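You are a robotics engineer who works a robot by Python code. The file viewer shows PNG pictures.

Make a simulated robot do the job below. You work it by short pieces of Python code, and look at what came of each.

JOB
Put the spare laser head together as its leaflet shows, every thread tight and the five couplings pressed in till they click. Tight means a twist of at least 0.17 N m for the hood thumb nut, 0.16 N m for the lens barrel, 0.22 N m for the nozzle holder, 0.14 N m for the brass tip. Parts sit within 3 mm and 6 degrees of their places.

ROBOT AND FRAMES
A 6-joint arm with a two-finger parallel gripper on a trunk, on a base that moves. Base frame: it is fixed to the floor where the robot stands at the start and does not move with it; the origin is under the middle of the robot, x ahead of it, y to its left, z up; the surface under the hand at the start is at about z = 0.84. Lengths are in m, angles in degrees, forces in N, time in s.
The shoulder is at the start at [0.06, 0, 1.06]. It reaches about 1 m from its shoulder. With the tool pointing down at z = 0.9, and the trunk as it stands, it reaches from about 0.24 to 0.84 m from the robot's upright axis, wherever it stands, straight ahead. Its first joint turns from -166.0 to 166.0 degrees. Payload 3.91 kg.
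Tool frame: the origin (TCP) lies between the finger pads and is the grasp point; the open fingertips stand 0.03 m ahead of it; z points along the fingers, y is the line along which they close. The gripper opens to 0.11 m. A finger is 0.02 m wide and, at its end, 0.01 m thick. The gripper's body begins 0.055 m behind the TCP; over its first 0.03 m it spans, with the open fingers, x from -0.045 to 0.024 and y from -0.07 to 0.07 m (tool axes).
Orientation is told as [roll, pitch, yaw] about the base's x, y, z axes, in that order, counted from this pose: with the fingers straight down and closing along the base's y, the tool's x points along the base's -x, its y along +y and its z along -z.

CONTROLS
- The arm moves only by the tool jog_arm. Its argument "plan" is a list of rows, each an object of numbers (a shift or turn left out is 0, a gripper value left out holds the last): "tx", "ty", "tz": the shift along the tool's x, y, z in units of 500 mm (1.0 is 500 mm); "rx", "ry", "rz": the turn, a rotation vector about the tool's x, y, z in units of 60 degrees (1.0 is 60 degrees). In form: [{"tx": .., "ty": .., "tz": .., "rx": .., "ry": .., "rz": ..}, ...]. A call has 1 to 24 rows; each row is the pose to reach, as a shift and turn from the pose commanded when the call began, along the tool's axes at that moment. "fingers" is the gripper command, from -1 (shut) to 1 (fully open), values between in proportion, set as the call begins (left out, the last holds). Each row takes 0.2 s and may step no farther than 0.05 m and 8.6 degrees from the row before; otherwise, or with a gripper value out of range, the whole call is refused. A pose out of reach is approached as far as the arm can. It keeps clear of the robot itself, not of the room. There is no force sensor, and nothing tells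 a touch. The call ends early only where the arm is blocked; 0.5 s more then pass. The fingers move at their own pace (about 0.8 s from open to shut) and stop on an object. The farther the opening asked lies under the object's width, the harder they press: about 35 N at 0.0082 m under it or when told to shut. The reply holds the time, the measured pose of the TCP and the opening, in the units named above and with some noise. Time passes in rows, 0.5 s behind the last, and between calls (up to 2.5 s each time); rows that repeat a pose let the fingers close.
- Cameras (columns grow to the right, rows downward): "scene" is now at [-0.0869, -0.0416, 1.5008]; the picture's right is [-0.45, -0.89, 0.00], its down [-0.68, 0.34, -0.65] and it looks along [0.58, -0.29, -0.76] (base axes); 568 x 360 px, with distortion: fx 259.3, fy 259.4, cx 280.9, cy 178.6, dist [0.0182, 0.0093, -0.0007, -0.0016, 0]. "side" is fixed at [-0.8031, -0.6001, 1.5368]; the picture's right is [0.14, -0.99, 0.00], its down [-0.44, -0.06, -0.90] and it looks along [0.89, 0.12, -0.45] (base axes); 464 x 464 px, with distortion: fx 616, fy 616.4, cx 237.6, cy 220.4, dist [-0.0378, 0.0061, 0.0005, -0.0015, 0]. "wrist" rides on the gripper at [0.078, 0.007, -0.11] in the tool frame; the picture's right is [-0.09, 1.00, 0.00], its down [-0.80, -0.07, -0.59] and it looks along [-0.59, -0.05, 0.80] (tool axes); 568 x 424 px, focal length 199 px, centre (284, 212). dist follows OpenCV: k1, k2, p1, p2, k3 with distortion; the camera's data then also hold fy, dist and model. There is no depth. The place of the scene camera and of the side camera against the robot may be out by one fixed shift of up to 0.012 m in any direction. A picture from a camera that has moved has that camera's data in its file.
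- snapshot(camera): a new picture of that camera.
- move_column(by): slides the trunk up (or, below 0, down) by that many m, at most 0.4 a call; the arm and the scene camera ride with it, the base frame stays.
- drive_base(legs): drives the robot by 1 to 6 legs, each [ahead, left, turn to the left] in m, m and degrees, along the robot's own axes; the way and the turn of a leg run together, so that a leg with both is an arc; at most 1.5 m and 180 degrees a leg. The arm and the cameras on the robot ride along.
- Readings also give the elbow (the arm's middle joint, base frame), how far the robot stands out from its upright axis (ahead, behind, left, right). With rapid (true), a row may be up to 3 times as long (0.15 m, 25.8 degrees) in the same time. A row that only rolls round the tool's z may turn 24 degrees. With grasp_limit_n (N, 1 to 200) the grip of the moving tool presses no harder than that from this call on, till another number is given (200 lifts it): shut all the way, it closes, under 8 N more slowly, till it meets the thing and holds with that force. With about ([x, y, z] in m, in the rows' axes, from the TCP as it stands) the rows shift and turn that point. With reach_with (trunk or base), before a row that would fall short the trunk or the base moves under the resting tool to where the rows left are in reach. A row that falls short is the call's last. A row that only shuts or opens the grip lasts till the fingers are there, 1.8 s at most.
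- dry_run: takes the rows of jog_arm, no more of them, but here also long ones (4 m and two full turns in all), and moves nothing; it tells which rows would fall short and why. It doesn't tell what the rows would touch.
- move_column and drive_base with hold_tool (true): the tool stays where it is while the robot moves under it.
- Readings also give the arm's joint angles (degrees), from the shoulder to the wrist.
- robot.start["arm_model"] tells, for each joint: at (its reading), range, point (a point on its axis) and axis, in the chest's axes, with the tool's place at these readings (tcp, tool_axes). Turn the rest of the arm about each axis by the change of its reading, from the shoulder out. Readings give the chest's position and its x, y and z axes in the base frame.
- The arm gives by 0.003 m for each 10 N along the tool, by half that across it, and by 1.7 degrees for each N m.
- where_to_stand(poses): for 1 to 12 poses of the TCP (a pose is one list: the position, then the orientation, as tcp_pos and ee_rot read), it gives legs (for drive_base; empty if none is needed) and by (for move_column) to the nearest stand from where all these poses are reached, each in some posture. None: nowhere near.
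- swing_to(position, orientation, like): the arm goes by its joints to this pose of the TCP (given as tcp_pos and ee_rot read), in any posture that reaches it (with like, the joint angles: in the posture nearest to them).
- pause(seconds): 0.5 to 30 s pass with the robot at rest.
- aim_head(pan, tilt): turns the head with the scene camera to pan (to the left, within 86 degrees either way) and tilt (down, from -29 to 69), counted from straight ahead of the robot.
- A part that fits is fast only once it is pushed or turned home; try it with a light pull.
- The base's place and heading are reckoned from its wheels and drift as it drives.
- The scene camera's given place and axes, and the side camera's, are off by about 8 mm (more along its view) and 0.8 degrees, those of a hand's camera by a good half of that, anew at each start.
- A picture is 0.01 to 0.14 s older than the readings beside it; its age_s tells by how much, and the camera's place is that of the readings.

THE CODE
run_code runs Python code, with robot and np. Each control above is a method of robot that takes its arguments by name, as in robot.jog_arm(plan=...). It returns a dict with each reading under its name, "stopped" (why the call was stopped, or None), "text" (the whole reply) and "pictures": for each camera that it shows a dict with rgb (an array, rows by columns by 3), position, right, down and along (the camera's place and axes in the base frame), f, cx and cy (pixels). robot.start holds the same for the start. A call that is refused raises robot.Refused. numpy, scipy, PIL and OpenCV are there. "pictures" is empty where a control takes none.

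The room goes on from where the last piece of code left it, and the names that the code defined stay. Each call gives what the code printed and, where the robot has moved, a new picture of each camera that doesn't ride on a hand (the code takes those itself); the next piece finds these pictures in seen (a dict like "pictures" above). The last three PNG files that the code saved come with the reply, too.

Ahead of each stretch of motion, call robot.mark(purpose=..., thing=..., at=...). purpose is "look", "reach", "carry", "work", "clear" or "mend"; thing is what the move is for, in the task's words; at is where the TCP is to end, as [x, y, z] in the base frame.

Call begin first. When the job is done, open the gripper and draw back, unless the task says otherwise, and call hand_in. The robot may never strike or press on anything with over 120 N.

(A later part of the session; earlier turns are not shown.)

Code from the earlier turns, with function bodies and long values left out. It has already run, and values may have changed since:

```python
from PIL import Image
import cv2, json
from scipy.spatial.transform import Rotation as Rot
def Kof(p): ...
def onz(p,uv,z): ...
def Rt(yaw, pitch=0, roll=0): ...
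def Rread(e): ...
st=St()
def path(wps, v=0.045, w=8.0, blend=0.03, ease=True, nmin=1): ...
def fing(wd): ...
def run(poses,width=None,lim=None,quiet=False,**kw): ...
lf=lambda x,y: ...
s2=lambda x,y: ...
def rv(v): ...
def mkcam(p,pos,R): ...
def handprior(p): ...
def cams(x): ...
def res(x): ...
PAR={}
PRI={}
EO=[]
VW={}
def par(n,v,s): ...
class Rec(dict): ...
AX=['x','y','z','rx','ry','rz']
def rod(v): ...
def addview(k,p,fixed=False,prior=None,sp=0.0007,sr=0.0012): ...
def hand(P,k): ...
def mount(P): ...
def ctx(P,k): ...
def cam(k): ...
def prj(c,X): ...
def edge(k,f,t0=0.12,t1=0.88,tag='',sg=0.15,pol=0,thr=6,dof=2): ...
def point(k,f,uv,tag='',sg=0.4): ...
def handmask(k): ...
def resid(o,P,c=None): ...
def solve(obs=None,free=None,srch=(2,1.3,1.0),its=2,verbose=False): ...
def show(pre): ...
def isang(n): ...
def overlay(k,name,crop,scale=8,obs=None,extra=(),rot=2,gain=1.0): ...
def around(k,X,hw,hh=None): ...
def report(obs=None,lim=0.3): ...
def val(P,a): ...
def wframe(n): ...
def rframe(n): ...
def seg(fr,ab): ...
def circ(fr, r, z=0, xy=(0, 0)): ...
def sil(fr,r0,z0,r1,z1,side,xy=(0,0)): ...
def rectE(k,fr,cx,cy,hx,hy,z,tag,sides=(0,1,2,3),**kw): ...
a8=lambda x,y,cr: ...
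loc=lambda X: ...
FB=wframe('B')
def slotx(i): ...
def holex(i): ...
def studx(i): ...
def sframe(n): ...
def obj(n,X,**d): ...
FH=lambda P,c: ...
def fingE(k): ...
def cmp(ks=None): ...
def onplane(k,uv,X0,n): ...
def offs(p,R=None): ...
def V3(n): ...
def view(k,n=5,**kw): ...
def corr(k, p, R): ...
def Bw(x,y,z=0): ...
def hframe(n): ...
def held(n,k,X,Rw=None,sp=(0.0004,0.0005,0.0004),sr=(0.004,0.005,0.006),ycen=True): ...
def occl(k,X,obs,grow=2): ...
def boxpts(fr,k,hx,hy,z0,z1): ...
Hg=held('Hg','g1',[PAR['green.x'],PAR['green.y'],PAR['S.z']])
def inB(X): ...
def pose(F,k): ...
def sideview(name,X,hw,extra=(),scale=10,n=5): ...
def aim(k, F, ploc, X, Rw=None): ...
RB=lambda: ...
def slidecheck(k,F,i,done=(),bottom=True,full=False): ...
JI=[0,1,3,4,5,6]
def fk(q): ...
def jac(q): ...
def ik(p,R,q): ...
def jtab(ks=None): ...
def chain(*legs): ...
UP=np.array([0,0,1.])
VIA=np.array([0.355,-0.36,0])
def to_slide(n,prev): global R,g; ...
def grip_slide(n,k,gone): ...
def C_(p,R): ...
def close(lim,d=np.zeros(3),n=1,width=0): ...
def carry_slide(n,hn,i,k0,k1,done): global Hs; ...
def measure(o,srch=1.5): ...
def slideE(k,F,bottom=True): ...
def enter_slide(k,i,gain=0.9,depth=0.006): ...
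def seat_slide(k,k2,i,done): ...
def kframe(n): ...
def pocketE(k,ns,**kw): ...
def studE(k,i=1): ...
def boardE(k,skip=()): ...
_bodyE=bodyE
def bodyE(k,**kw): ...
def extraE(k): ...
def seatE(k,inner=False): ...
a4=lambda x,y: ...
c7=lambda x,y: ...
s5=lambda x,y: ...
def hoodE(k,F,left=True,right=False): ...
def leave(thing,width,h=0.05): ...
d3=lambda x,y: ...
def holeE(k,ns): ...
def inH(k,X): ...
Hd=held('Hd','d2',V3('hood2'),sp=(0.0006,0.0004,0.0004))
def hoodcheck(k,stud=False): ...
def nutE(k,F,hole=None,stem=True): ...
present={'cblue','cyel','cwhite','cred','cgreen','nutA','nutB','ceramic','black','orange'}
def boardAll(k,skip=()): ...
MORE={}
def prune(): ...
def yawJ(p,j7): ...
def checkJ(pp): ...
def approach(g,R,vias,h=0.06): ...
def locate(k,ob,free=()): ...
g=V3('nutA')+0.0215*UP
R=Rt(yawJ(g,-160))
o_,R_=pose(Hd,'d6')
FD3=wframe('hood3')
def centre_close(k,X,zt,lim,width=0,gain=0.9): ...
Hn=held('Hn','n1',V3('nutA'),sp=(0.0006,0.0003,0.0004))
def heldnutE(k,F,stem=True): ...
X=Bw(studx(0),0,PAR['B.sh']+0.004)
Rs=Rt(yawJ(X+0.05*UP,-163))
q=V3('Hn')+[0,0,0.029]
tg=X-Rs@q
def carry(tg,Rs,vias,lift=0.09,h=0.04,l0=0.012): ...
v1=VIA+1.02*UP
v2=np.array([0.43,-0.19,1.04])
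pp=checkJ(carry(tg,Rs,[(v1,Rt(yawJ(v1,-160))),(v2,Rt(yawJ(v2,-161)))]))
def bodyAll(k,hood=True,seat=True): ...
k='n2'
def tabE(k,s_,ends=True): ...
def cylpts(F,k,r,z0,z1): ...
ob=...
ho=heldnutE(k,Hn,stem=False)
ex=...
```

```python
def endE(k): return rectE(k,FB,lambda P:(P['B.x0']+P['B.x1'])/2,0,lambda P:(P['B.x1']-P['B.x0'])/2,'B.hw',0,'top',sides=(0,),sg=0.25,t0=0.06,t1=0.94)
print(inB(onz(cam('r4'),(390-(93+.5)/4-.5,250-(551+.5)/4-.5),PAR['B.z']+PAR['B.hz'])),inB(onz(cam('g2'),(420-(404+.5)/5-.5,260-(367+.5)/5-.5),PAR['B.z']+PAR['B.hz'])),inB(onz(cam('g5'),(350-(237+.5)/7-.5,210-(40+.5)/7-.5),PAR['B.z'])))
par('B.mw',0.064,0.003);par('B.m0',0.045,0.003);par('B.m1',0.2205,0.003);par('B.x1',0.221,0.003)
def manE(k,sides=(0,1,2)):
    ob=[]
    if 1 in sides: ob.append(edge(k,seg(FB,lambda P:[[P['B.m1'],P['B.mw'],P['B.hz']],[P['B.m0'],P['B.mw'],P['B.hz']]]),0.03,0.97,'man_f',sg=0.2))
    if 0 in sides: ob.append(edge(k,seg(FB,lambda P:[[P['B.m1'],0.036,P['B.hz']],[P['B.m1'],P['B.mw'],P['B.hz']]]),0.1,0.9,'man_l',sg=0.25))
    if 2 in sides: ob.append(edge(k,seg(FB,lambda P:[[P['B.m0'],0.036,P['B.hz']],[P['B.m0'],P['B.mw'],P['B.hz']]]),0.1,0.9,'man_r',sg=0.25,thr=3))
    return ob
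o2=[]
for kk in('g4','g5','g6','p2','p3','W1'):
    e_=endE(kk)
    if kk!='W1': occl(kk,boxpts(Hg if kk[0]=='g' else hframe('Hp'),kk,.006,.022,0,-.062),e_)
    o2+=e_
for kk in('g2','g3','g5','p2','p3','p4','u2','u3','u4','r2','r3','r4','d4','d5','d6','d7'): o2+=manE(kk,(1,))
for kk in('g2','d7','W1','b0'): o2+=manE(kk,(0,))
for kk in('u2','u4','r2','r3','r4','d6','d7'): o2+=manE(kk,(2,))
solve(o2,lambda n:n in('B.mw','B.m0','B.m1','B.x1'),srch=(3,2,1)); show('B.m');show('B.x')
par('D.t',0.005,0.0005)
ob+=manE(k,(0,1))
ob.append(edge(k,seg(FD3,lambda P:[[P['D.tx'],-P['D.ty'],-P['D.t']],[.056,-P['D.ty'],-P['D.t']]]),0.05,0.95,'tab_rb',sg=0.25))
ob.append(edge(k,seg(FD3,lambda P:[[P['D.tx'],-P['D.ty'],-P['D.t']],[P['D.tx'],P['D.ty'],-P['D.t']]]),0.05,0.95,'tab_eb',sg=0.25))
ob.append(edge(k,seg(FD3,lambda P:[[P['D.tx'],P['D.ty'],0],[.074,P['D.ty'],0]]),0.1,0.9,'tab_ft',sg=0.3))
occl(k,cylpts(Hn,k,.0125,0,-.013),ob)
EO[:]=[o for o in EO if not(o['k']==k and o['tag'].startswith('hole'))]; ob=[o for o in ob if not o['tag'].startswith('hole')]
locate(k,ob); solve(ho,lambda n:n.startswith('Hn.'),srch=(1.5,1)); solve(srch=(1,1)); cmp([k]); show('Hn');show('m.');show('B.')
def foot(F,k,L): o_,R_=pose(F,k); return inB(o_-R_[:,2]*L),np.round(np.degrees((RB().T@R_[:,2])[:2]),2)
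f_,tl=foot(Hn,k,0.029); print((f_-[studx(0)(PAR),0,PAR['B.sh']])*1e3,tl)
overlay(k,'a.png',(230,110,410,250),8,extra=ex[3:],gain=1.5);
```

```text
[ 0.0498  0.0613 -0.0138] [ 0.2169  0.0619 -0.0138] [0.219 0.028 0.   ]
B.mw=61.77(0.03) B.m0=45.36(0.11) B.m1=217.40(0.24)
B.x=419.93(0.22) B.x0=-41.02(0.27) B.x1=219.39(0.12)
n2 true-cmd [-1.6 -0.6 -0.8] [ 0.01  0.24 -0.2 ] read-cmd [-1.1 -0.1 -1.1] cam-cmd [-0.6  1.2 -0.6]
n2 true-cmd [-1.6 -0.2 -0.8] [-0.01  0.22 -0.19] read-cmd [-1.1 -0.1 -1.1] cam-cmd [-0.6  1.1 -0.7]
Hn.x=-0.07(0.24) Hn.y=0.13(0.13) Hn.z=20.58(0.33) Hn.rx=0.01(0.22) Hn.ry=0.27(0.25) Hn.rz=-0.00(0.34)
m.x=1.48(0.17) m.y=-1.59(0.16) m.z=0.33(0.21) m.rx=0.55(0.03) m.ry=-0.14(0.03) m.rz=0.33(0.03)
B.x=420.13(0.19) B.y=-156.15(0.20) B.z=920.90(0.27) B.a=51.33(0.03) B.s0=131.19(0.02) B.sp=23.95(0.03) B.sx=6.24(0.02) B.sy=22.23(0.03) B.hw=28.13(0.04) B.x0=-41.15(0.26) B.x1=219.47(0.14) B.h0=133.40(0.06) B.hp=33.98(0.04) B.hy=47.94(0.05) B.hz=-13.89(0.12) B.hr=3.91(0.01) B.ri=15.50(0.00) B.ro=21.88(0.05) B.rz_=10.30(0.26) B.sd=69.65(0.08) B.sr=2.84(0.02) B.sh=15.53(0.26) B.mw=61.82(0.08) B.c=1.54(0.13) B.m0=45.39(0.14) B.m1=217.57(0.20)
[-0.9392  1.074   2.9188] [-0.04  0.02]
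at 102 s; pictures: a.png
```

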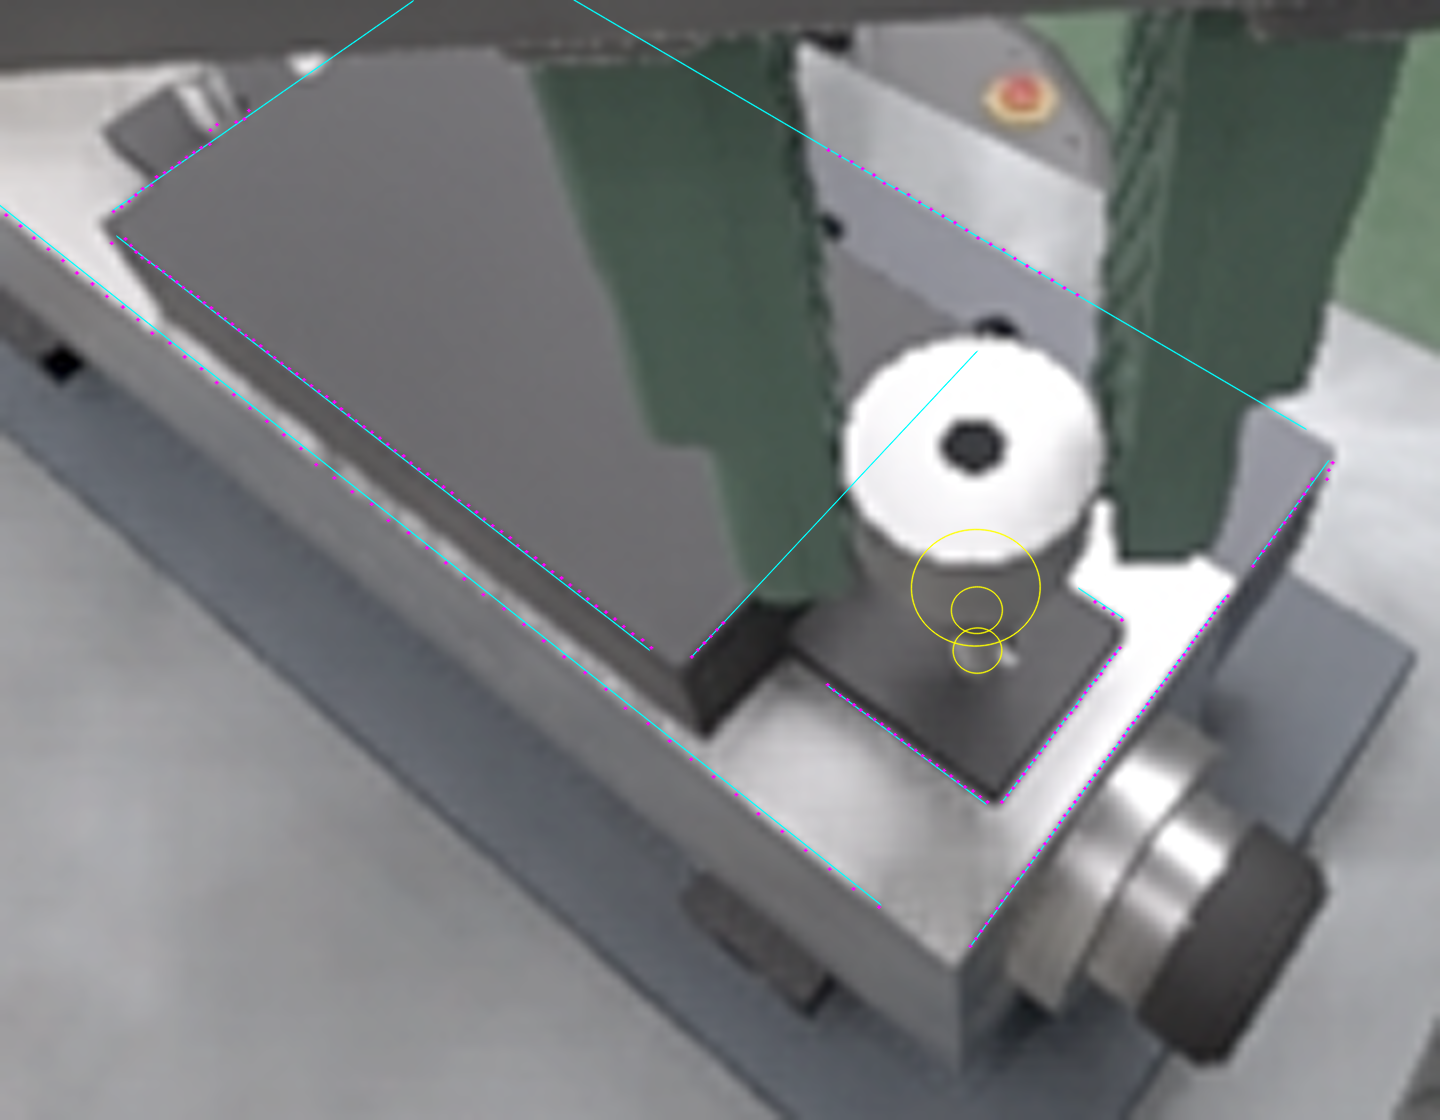

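```python
def leftE(k):
    ob=_bodyE(k,slots=(),sides=(0,3),holes=())+rectE(k,FD3,0,0,'D.hx','D.hy','D.h','hd',sides=(0,2,3),sg=0.25,t0=0.04,t1=0.96)+manE(k,(0,1))
    ob.append(edge(k,seg(FD3,lambda P:[[P['D.tx'],-P['D.ty'],-P['D.t']],[.056,-P['D.ty'],-P['D.t']]]),0.05,0.95,'tab_rb',sg=0.25))
    ob.append(edge(k,seg(FD3,lambda P:[[P['D.tx'],-P['D.ty'],-P['D.t']],[P['D.tx'],P['D.ty'],-P['D.t']]]),0.05,0.95,'tab_eb',sg=0.25))
    return ob
def nutcheck(k,E,i,F,hn):
    view(k); ob=E(k); occl(k,cylpts(F,k,.0125,0,-.013),ob); locate(k,ob)
    ho=heldnutE(k,F,stem=False); c_=ctx(PAR,k)
    for o in ho: measure(o,2)
    print('nut in hand residuals px',[np.round(resid(o,PAR).mean(),2) for o in ho if o['t'] is not None], 'hole shift',np.round(np.linalg.lstsq(ho[-1]['n'],-resid(ho[-1],PAR),rcond=None)[0],2))
    EO[:]=[o for o in EO if not any(o is h for h in ho)]
    f_,tl=foot(F,k,0.029); print('foot vs stud top',(f_-[studx(i)(PAR),0,PAR['B.sh']])*1e3,tl)
    overlay(k,'a.png',(210,100,400,250),6,obs=ob+ho,gain=1.4)
    return f_
e=f_-[studx(0)(PAR)+0.0002,0,PAR['B.sh']]
a=st.p-RB()@np.array([0.9*e[0],0.9*e[1],0])
r=run([(a-UP*z,st.R) for z in(0.0007,0.0016,0.003,0.0045,0.006)])
f_=nutcheck('n3',leftE,0,Hn,'Hn')
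```

```text
t 103.2 cmd [0.5473 0.0011 0.9838] err mm [-0.4  0.5  0.1] rot [-0.02  0.3  -0.17] w 0.0242 J7 -162.9 stop None
n3 true-cmd [-0.9 -0.6  0.9] [ 0.02  0.27 -0.22] read-cmd [-0.4  0.5  0.1] cam-cmd [-0.7  0.9  0.8]
nut in hand residuals px [np.float64(-0.33), np.float64(-0.1), np.float64(0.14)] hole shift [0.01 0.11]
foot vs stud top [ 0.1603 -0.6588 -1.3649] [-0.04 -0.03]
at 103 s; pictures: scene, side, a.png
```

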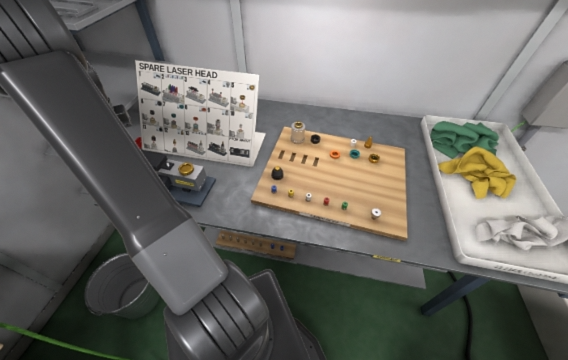

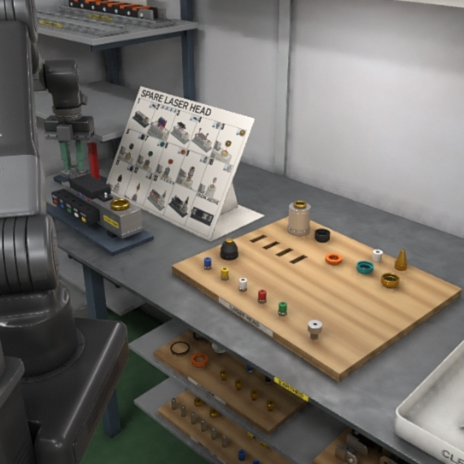

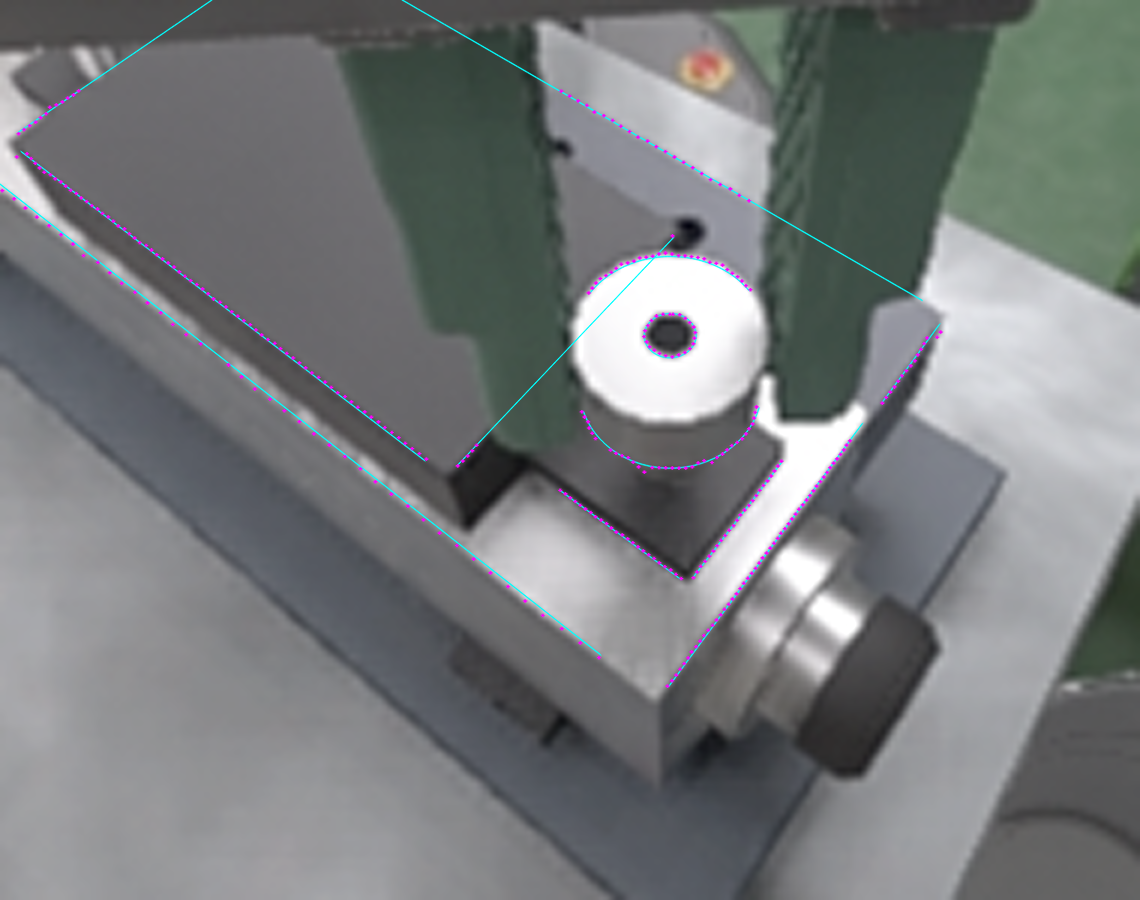

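```python
LBR,LTR,LTL=V3('p_leafBR'),V3('p_leafTR'),V3('p_leafTL'); LBL=LBR+LTL-LTR
Ln=np.cross(LTL-LTR,LTR-LBR);Ln/=np.linalg.norm(Ln); print(Ln)
def gray(k): return cv2.cvtColor(VW[k]['p']['f32'],cv2.COLOR_RGB2GRAY)
def polymask(k,X):
    c=ctx(PAR,k); X=np.array(X); Q=np.vstack([X[i]+np.linspace(0,1,40)[:,None]*(X[(i+1)%len(X)]-X[i]) for i in range(len(X))])
    Q=Q[(Q-c['c'])@c['Rc'][:,2]>0.02]; m=np.zeros(handmask(k).shape,np.uint8)
    if len(Q)>2: cv2.fillConvexPoly(m,cv2.convexHull(np.int32(np.clip(prj(c,Q),-3000,3000))),1)
    return m
def track(kA,kB,planes,sg=0.12,nmax=60):
    out=[]; cA,cB=ctx(PAR,kA),ctx(PAR,kB); K=Kof(VW[kA]['p']); gA,gB=gray(kA),gray(kB)
    for poly,n in planes:
        m=polymask(kA,poly)&(1-cv2.dilate(handmask(kA),np.ones((15,15),np.uint8))); m=cv2.erode(m,np.ones((11,11),np.uint8),borderValue=0)
        p=cv2.goodFeaturesToTrack(gA,nmax,0.03,12,mask=m,blockSize=7)
        if p is None: continue
        p=p.reshape(-1,2); d=(np.c_[p,np.ones(len(p))]@np.linalg.inv(K).T)@cA['Rc'].T; X=cA['c']+d*(((poly[0]-cA['c'])@n)/(d@n))[:,None]
        Rr=cB['Rc'].T@cA['Rc']; tt=cB['Rc'].T@(cA['c']-cB['c']); H=K@(Rr+np.outer(tt,cA['Rc'].T@n)/((poly[0]-cA['c'])@n))@np.linalg.inv(K)
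        wB=cv2.warpPerspective(gB,H,gA.shape[::-1],flags=cv2.INTER_CUBIC|cv2.WARP_INVERSE_MAP)
        ok=cv2.erode(cv2.warpPerspective(1-handmask(kB),H,gA.shape[::-1],flags=cv2.INTER_NEAREST|cv2.WARP_INVERSE_MAP),np.ones((15,15),np.uint8))
        nz=lambda g:np.uint8(np.clip(128+2*(g-cv2.GaussianBlur(g,(0,0),5)),0,255))
        q,s_,er=cv2.calcOpticalFlowPyrLK(nz(gA),nz(wB),p.reshape(-1,1,2),None,winSize=(15,15),maxLevel=1,criteria=(3,40,0.002))
        q=q.reshape(-1,2); g_=(s_.ravel()>0)&(ok[p[:,1].astype(int),p[:,0].astype(int)]>0)&(np.linalg.norm(q-p,axis=1)<5)
        if g_.sum()<4: continue
        uB=cv2.perspectiveTransform(q[g_].reshape(-1,1,2).astype(float),H).reshape(-1,2); pa=p[g_]; dA=np.c_[pa,np.ones(len(pa))]@np.linalg.inv(K).T
        def f(P,t,c,dA=dA,n=n,X0=poly[0]):
            a=ctx(P,kA); d=dA@a['Rc'].T; X=a['c']+d*(((X0-a['c'])@n)/(d@n))[:,None]; return np.repeat(X,2,0)
        o=dict(k=kB,f=f,tag='trk',kind='p',t=np.zeros(2*len(pa)),m=np.repeat(uB,2,0),n=np.tile(np.eye(2),(len(pa),1)),s=sg*np.sqrt(max(len(pa)/12,1)),sg=sg); EO.append(o); out.append(o)
    return out
LEAF=(np.array([LBR,LTR,LTL,LBL]),Ln)
ob=track('n2','n3',[LEAF]); print([len(o['t'])//2 for o in ob])
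solve([o for o in EO if o['k'] in('n2','n3')],lambda n:n.startswith(('n2.','n3.')),srch=(1,1)); print([np.std(o['r']) for o in ob]); cmp(['n2','n3'])
for k in('n2','n3'): f_,tl=foot(Hn,k,0.029); print((f_-[studx(0)(PAR),0,PAR['B.sh']])*1e3,tl)
```

```text
[ 0.7089 -0.5017 -0.4957]
[45]
[np.float64(0.09892703556867478)]
n2 true-cmd [-1.6 -0.2 -0.9] [-0.    0.24 -0.21] read-cmd [-1.1 -0.1 -1.1] cam-cmd [-0.6  1.2 -0.6]
n3 true-cmd [-0.9 -0.6  0.9] [ 0.01  0.25 -0.2 ] read-cmd [-0.4  0.5  0.1] cam-cmd [-0.6  0.9  0.8]
[-0.9508  1.0789  2.8481] [-0.04  0.  ]
[ 0.1595 -0.6324 -1.3402] [-0.04 -0.01]
at 103 s; pictures: none, as the robot has not moved
```

```python
robot.mark(purpose='work',thing='hood thumb nut',at=(st.p-0.008*UP).tolist())
r=run([(st.p+RB()@np.array([0,0.0006,-0.001]),st.R)])
def nutcheck(k,E,i,F,prev=None):
    view(k); ob=E(k); occl(k,cylpts(F,k,.0125,0,-.013),ob); solve(ob,lambda n:n.startswith(k+'.'),srch=(3,2,1))
    if prev: ob+=track(prev,k,[LEAF]); solve(ob,lambda n:n.startswith(k+'.'),srch=(1,))
    prune(); cmp([k]); VW[k]['contact']=True
    ho=heldnutE(k,F,stem=False)
    for o in ho: measure(o,2)
    if ho[-1]['t'] is not None: print('hole shift px',np.round(np.linalg.lstsq(ho[-1]['n'],-resid(ho[-1],PAR),rcond=None)[0],2))
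    EO[:]=[o for o in EO if not any(o is h for h in ho)]
    f_,tl=foot(F,k,0.029); print('foot vs stud top',(f_-[studx(i)(PAR),0,PAR['B.sh']])*1e3,tl)
    overlay(k,'a.png',(170,70,410,250),5,obs=ob+ho,gain=1.4)
    return f_
f_=nutcheck('n4',leftE,0,Hn,'n3')
```

```text
t 103.7 cmd [0.5468 0.0015 0.9828] err mm [-1.   0.  -0.1] rot [-0.01  0.2  -0.17] w 0.0242 J7 -162.8 stop None
n4 true-cmd [-0.6 -0.7  0.8] [-0.    0.18 -0.21] read-cmd [-1.   0.  -0.1] cam-cmd [-1.1  0.7 -0. ]
hole shift px [0.01 0.11]
foot vs stud top [ 0.2946 -0.4676 -2.4901] [-0.07  0.05]
at 104 s; pictures: scene, side, a.png
```

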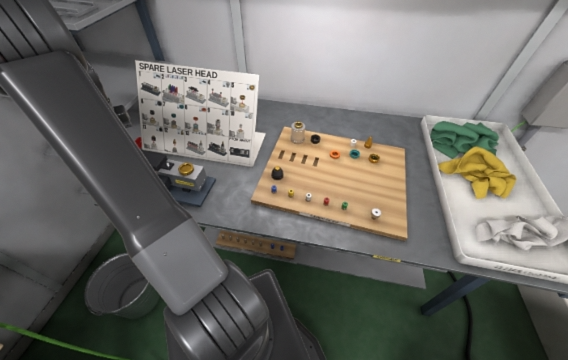

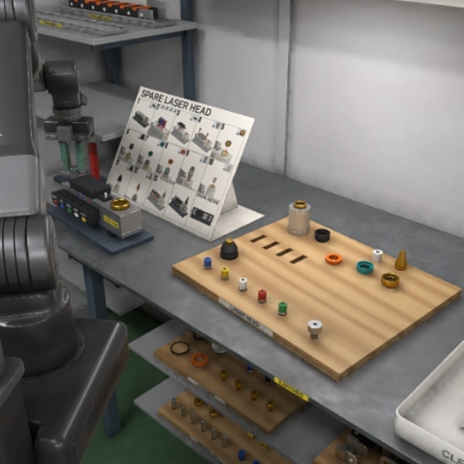

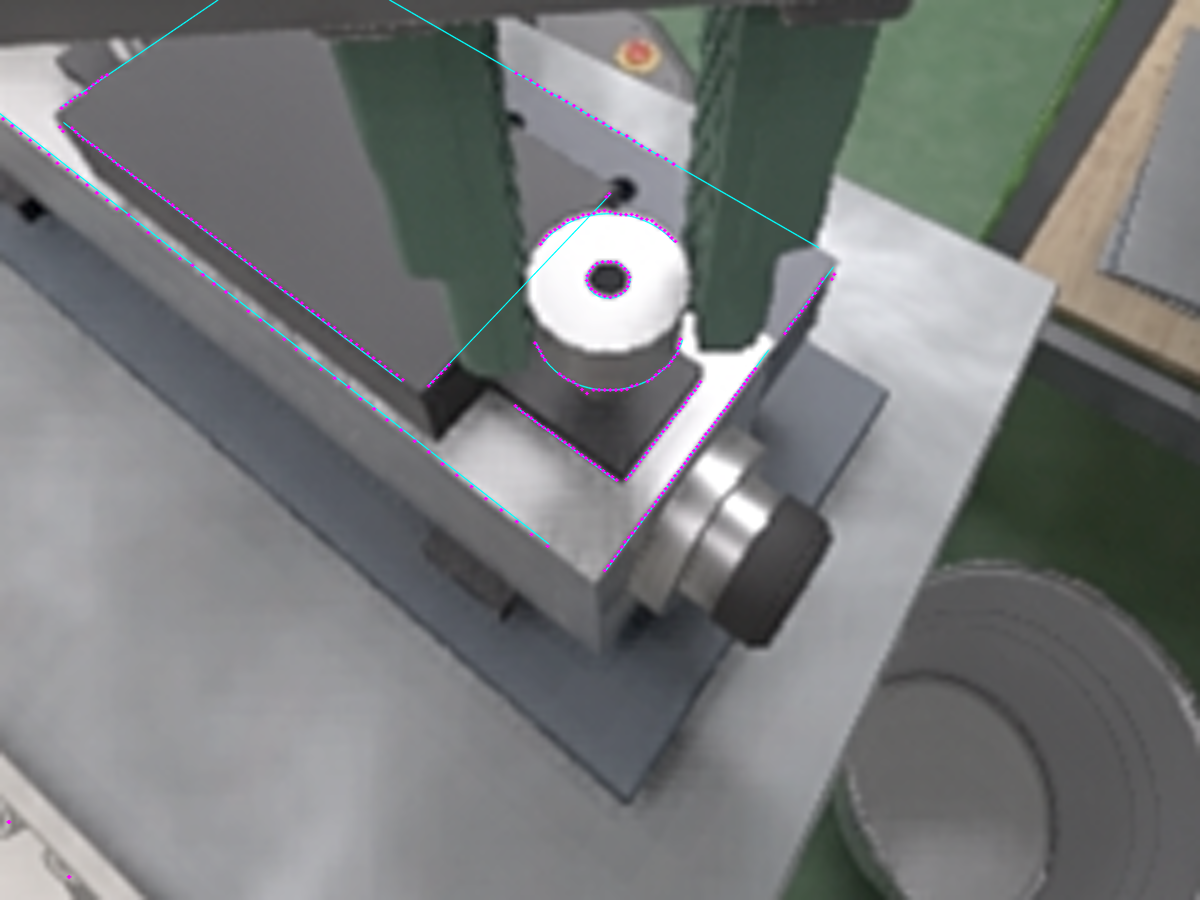

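```python
r=run(path([(st.p+RB()@np.array([0,0.0002,-0.0055]),st.R)],v=0.002,ease=False))
f_=nutcheck('n5',leftE,0,Hn,'n4')
```

```text
t 104.4 cmd [0.5466 0.0016 0.9773] err mm [1.  0.5 4.2] rot [-0.01  0.1  -0.17] w 0.0242 J7 -162.8 stop None
n5 true-cmd [-0.3 -0.6  4.3] [-0.01  0.08 -0.2 ] read-cmd [1.  0.5 4.2] cam-cmd [-0.9  1.   4.3]
hole shift px [-0.02 -0.58]
foot vs stud top [ 0.5955 -0.4608 -4.4579] [-0.13  0.13]
at 104 s; pictures: scene, side, a.png
```

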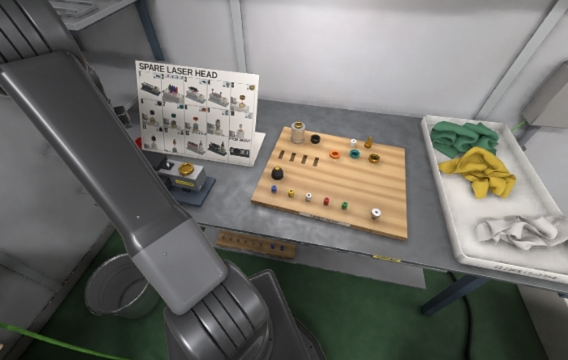

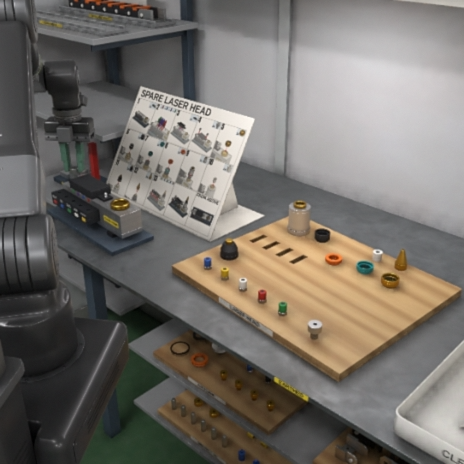

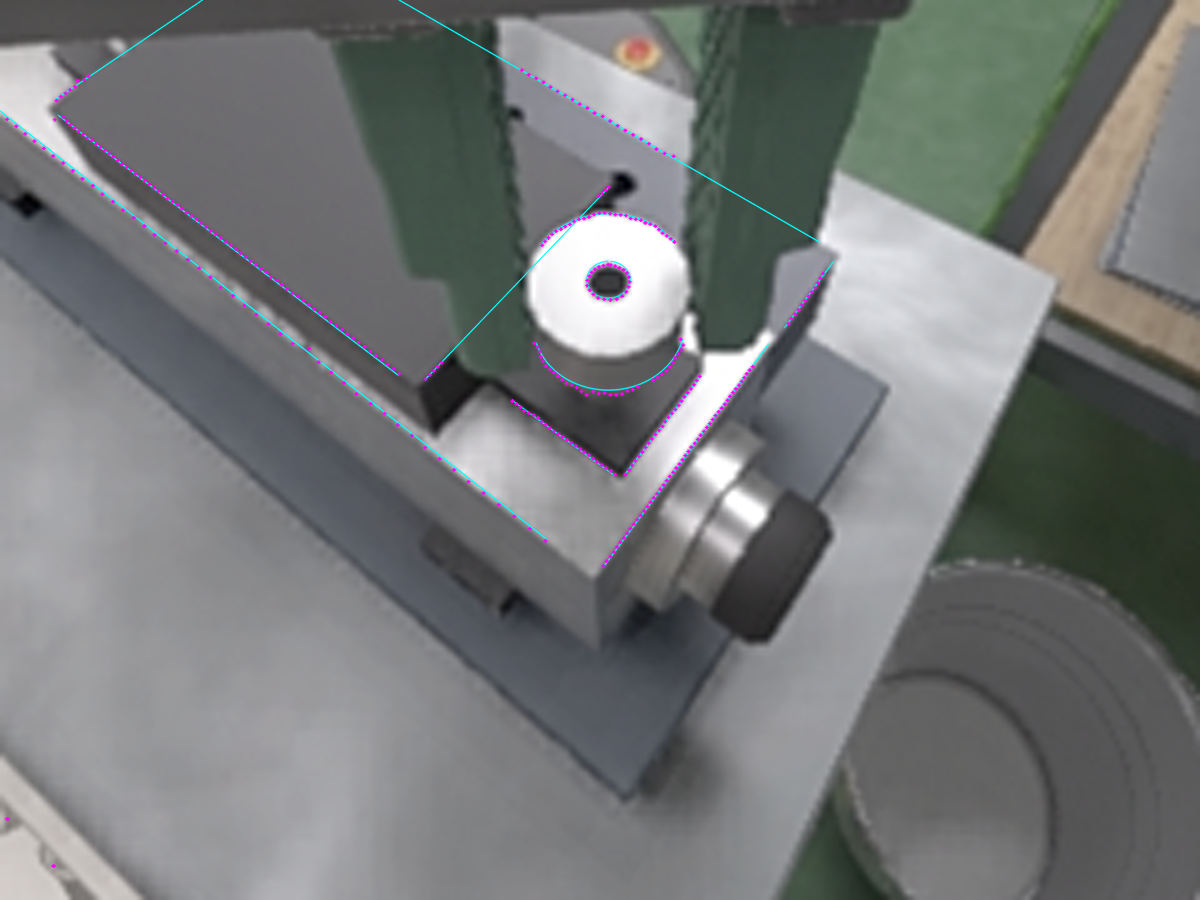

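```python
for a in AX: par('Hn2.'+a,PAR['Hn.'+a],{'x':.002,'y':.0005,'z':.001,'rx':.01,'ry':.05,'rz':.01}[a])
Hn2=hframe('Hn2'); ho=heldnutE('n5',Hn2,stem=False)
ho.append(edge('n5',circ(Hn2,'N.ro'),0.36,0.64,'n_topnear'));ho[-1]['nomask']=True
solve(ho,lambda n:n.startswith('Hn2.'),srch=(2,1)); show('Hn2');show('Hn.')
print(foot(Hn2,'n5',0.029)[0]*1e3-np.array([studx(0)(PAR),0,PAR['B.sh']])*1e3,foot(Hn2,'n5',0.029)[1])
ims=[overlay(k,None,(258,150,322,220),10,obs=[],gain=1.8) for k in('n2','n4','n5')]
Image.fromarray(np.hstack(ims)).save('a.png')
sideview('b.png',Bw(studx(0),0,0.02),26,[circ(Hn2,'N.ro'),circ(Hn2,'N.rs',-0.029),circ(FB,'B.sr',0.005,(studx(0),0))],scale=16);
EO[:]=[o for o in EO if not any(o is h for h in ho)]
```

```text
Hn2.x=0.65(0.28) Hn2.y=0.17(0.06) Hn2.z=20.16(0.49) Hn2.rx=-0.03(0.46) Hn2.ry=0.14(0.57) Hn2.rz=-0.00(0.57)
Hn.x=-0.07(0.24) Hn.y=0.13(0.13) Hn.z=20.58(0.33) Hn.rx=0.01(0.22) Hn.ry=0.27(0.25) Hn.rz=-0.00(0.34)
[ 0.9901 -0.9951 -4.042 ] [-0.01  0.07]
Traceback (most recent call last):
  File "code21", line 41, in sideview
    im=overlay('side',name,around('side',X,hw),scale,obs=[],extra=extra); VW['side']['p']=old; return im
  File "code13", line 122, in overlay
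    if callable(X): X=X(PAR,np.linspace(0,1,80),c)
                      ~^^^^^^^^^^^^^^^^^^^^^^^^^^^
  File "code13", line 144, in f
    o,R=fr(P,c); o=o+R@np.array([val(P,xy[0]),val(P,xy[1]),val(P,z)]); d=R.T@(o-c['c']); a=np.arctan2(d[1],d[0])+2*np.pi*t
        ~~^^^^^
  File "code21", line 5, in fr
    return c['t']+c['R']@np.array([P[n+'.x'],P[n+'.y'],P[n+'.z']]), c['R']@rod([P[n+'.rx'],P[n+'.ry'],P[n+'.rz']])@D0
                  ~~~~~~^~~~~~~~~~~~~~~~~~~~~~~~~~~~~~~~~~~~~~~~~~
ValueError: matmul: Input operand 0 does not have enough dimensions (has 0, gufunc core with signature (n?,k),(k,m?)->(n?,m?) requires 1)
at 104 s; pictures: a.png
```

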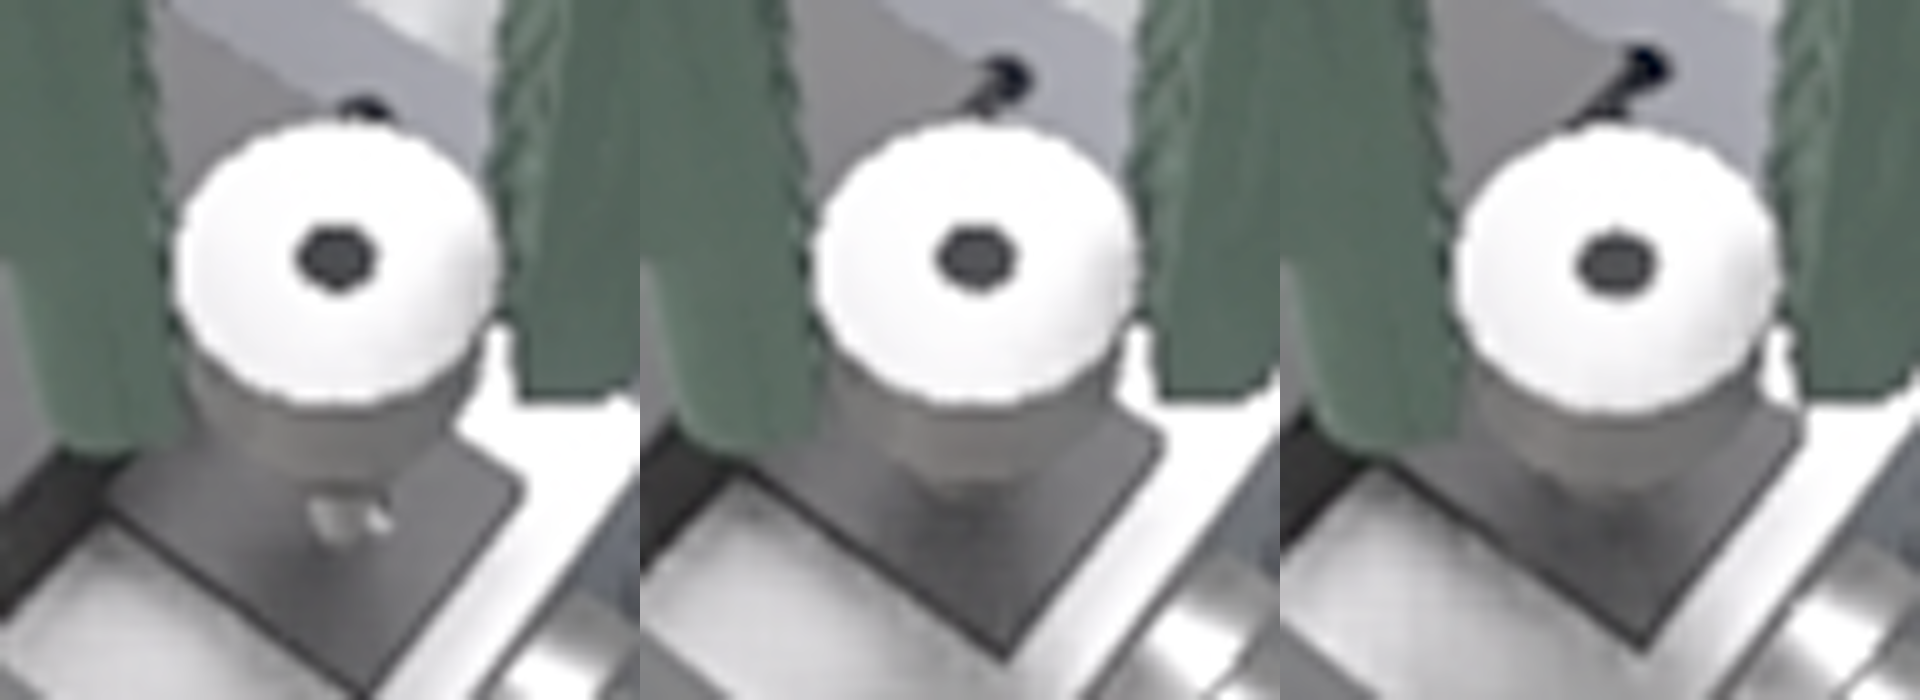

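```python
EO[:]=[o for o in EO if not(o['k']=='n5' and o['tag'].startswith('n_'))]
def roll(deg,dz=0.0,about=(0,0),width=None,lim=None,step=23.0,pre=0,dxy=None):
    # deg>0: clockwise seen from above; dz>0: down along the tool
    n=int(np.ceil(abs(deg)/step+0.5)) if abs(deg)>step else 1
    w=np.ones(n); 
    if n>2: w[0]=0.8; w[-1]=0.7
    f=np.r_[np.zeros(pre),np.cumsum(w)/w.sum()]; d=np.zeros(3) if dxy is None else st.R.T@np.array(dxy)
    rows=[dict(rz=float(deg*a/60),**({'tz':float(dz*a/0.5)} if dz else {}),**({'tx':float(d[0]*a/.5),'ty':float(d[1]*a/.5)} if dxy is not None else {})) for a in f]
    kw=dict(plan=rows); ab=np.array([about[0],about[1],0.])
    if np.any(ab): kw['about']=ab.tolist()
    if width is not None: kw['fingers']=fing(width)
    if lim is not None: kw['grasp_limit_n']=lim
    r=robot.jog_arm(**kw); st.last=r
    Rn=st.R@rod([0,0,np.radians(deg)]); st.p=st.p+st.R@(ab+[d[0],d[1],dz])-Rn@ab; st.R=Rn
    e=np.array(r['tcp_pos'])-st.p; er=Rot.from_matrix(Rread(r['ee_rot'])@st.R.T).as_rotvec(degrees=True)
    st.log.append((st.p.copy(),st.R.copy(),{k:v for k,v in r.items() if k!='pictures'}))
    print('t',r['clock'],'roll',deg,'cmd',st.p,'err mm',np.round(e*1000,1),'rot',np.round(er,2),'w',r['gripper_width'],'J7',r['joint angles'][-1],'stop',r['stopped'])
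    if r['stopped']: print(r['text']); raise RuntimeError('stopped')
    return r
robot.mark(purpose='work',thing='hood thumb nut',at=st.p.tolist())
r=roll(326,about=(0.0005,0.00015))
print(r['text'])
view('n6'); ob=leftE('n6')+_bodyE('n6',slots=(),sides=(1,)); ho=heldnutE('n6',Hn2,stem=False)
overlay('n6','a.png',(170,70,410,250),6,gain=1.3);
```

```text
t 108.0 roll 326 cmd [0.5467 0.0013 0.9773] err mm [-0.3 -0.3  2.7] rot [ 0.12 -0.16  0.13] w 0.0238 J7 162.9 stop None
clock: 108.0
tcp_pos: [0.5464, 0.001, 0.98]
ee_rot: [0.0, 0.2, -142.3]
gripper_width: 0.0238
joint angles: [-20.5, 50.6, 0.0, 62.3, 0.1, 66.8, 162.9]
elbow: [0.2283, -0.049, 1.3718]
joints allow a turn about the tool's z of: [10.0, -330.0]
trunk travel left (down, up): [-0.475, 0.065]
robot x, y, heading: [-0.1176, -0.1546, -0.2]
stands out: [0.751, 0.28, 0.28, 0.28]
chest position: [-0.1118, -0.1537, 1.0596]
chest axes: [[1.0, 0.0002, -0.0016], [-0.0002, 1.0, -0.0008], [0.0016, 0.0008, 1.0]]
head pan, tilt: [-24.1, 48.0]
at 108 s; pictures: scene, side, a.png
```

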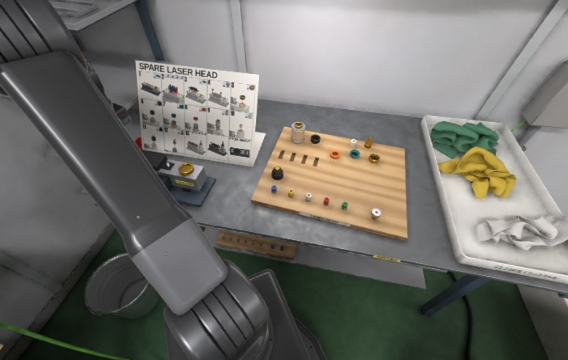

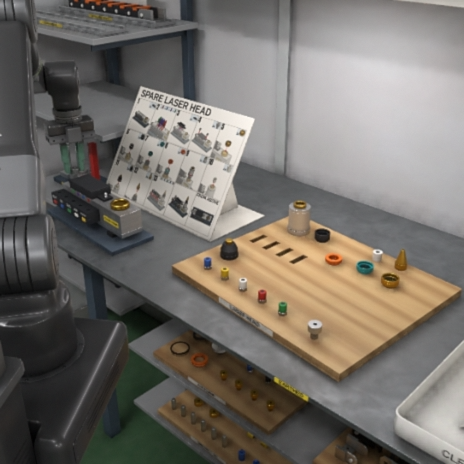

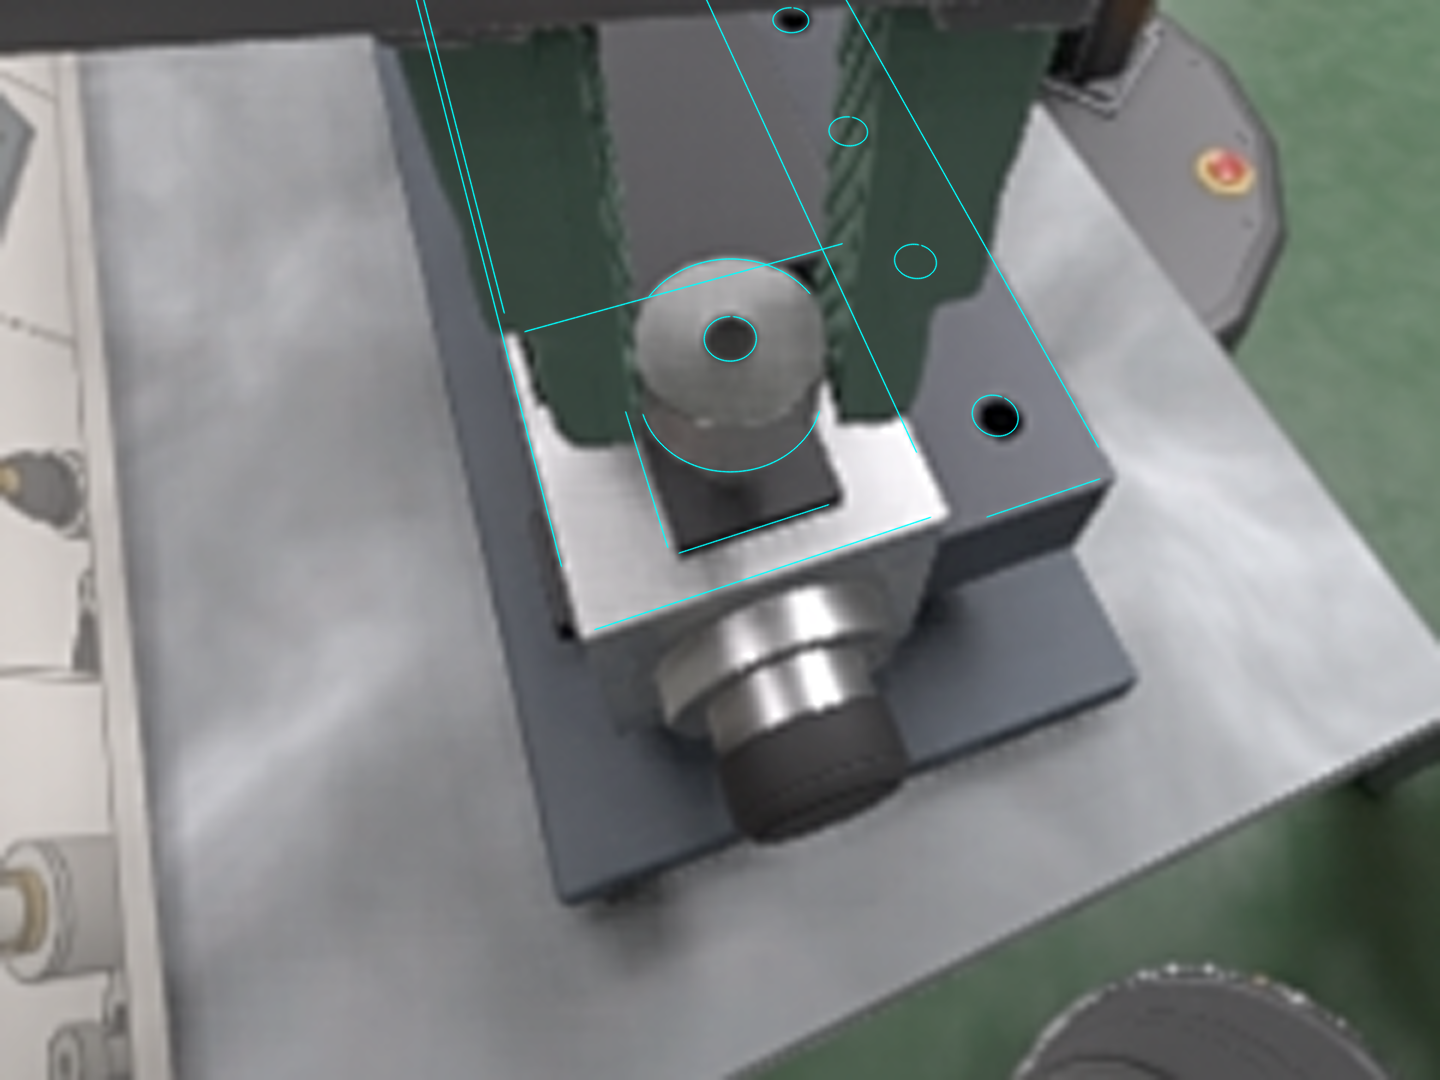

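```python
EO[:]=[o for o in EO if o['k']!='n6']
def leftE2(k):
    ob=_bodyE(k,slots=(),sides=(0,),holes=(0,))+manE(k,(0,1))
    for s_ in(-1,1): ob.append(edge(k,seg(FB,lambda P,s_=s_:[[P['B.x1'],s_*P['B.hw'],0],[0.187,s_*P['B.hw'],0]]),0.05,0.95,'side',sg=0.2))
    ob.append(edge(k,seg(FD3,lambda P:[[P['D.tx'],-P['D.ty'],-P['D.t']],[P['D.tx'],P['D.ty'],-P['D.t']]]),0.05,0.95,'tab_eb',sg=0.25))
    return ob
def nutfree(k,i,z0):
    # the nut on its stud's axis, only its height free (a small lateral prior)
    n='Z'+k; X=Bw(studx(i),0,z0)
    for a,v,sg in zip('xyz',X,(.0004,.0004,.005)): par(n+'.'+a,v,sg)
    return n,rframe(n)
k='n6'; ob=leftE2(k); occl(k,cylpts(Hn2,k,.0125,0,-.013),ob); solve(ob,lambda n:n.startswith(k+'.'),srch=(3,2,1))
ob+=track('n5',k,[LEAF],sg=0.25); solve(ob,lambda n:n.startswith(k+'.'),srch=(1,)); prune(); cmp(['n5',k]); VW[k]['contact']=True
ho=heldnutE(k,Hn2,stem=False)
for o in ho: measure(o,2)
print('hole shift px',np.round(np.linalg.lstsq(ho[-1]['n'],-resid(ho[-1],PAR),rcond=None)[0],2)); EO[:]=[o for o in EO if not any(o is h for h in ho)]
for kk in('n5','n6'): f_,tl=foot(Hn2,kk,0.029); print((f_-[studx(0)(PAR),0,PAR['B.sh']])*1e3,tl)
overlay('n6','a.png',(170,70,410,250),5,gain=1.3);
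```

```text
n5 true-cmd [-0.3 -0.6  4.3] [-0.01  0.08 -0.2 ] read-cmd [1.  0.5 4.2] cam-cmd [-0.9  1.   4.3]
n6 true-cmd [-0.8 -0.4  2.9] [ 0.12 -0.19  0.13] read-cmd [-0.3 -0.3  2.7] cam-cmd [-1.3  2.1  2.3]
hole shift px [0.03 0.04]
[ 0.9901 -0.9951 -4.042 ] [-0.01  0.07]
[ 1.2093 -0.5055 -5.4435] [-0.34  0.14]
at 108 s; pictures: a.png
```

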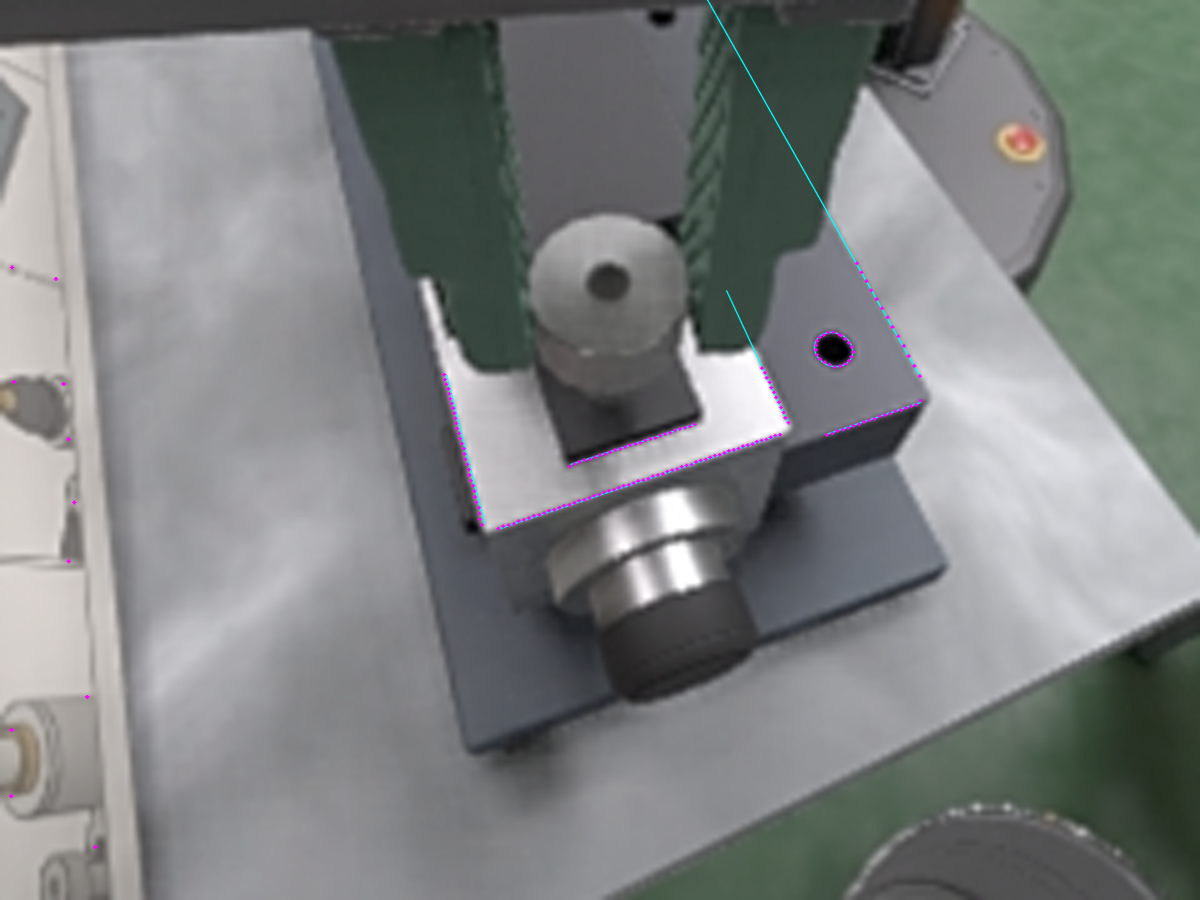

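```python
def rewind(deg,width,dz=0.0,dxy=None,pre=1):
    # open, then roll back; the rise and the centring are done in the first rows
    n=int(np.ceil(abs(deg)/23.5+0.5)); w=np.ones(n);w[0]=0.8;w[-1]=0.7; f=np.r_[np.zeros(pre),np.cumsum(w)/w.sum()]
    d=(np.zeros(3) if dxy is None else st.R.T@np.array(dxy))+[0,0,dz]
    rows=[dict(rz=float(-deg*a/60),tx=float(d[0]/.5),ty=float(d[1]/.5),tz=float(d[2]/.5)) for a in f]
    r=robot.jog_arm(plan=rows,fingers=fing(width)); st.last=r
    st.p=st.p+st.R@d; st.R=st.R@rod([0,0,-np.radians(deg)])
    st.log.append((st.p.copy(),st.R.copy(),{k:v for k,v in r.items() if k!='pictures'}))
    print('t',r['clock'],'rewind cmd',st.p,'err mm',np.round((np.array(r['tcp_pos'])-st.p)*1000,1),'w',r['gripper_width'],'J7',r['joint angles'][-1],'stop',r['stopped'])
    if r['stopped']: print(r['text']); raise RuntimeError('stopped')
r=rewind(326,0.034,dz=-0.0038,pre=2)
k='n7';view(k); ob=leftE(k); occl(k,cylpts(Hn2,k,.0135,0.002,-.015),ob); solve(ob,lambda n:n.startswith(k+'.'),srch=(3,2,1))
ob+=track('n4',k,[LEAF]); solve(ob,lambda n:n.startswith(k+'.'),srch=(1,)); prune(); cmp([k])
def nutfit(k,i,z0,hole='nutA.ri'):
    n,F=nutfree(k,i,z0)
    for a in'xy': PRI[n+'.'+a]=(PRI[n+'.'+a][0],0.002)
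    ho=nutE(k,F,stem=False)+[edge(k,circ(F,hole),0,0.98,'n_hole',pol=1,dof=3,sg=0.1)]
    solve(ho,lambda m:m.startswith(n+'.'),srch=(3,2,1)); EO[:]=[o for o in EO if not any(o is h for h in ho)]
    print('nut top vs stud axis',(inB(V3(n))-[studx(i)(PAR),0,0])*1e3,'in hand',inH(k,V3(n))*1e3); show(n)
    return ho
ho=nutfit(k,0,0.039)
overlay(k,'a.png',(220,120,380,240),8,obs=ob+ho,gain=1.3);
```

```text
t 111.7 rewind cmd [0.5467 0.0013 0.9811] err mm [-1.7 -0.3  0.5] w 0.0337 J7 -163.2 stop None
n7 true-cmd [-1.6 -0.5  1. ] [-0.18  0.25  0.3 ] read-cmd [-1.7 -0.3  0.5] cam-cmd [-1.7 -0.4  1.1]
nut top vs stud axis [ 1.13   -0.9982 39.637 ] in hand [ 2.1026 -0.0259 21.5282]
Zn7.x=547.09(0.31) Zn7.y=0.92(0.05) Zn7.z=960.54(0.52)
at 112 s; pictures: scene, side, a.png
```

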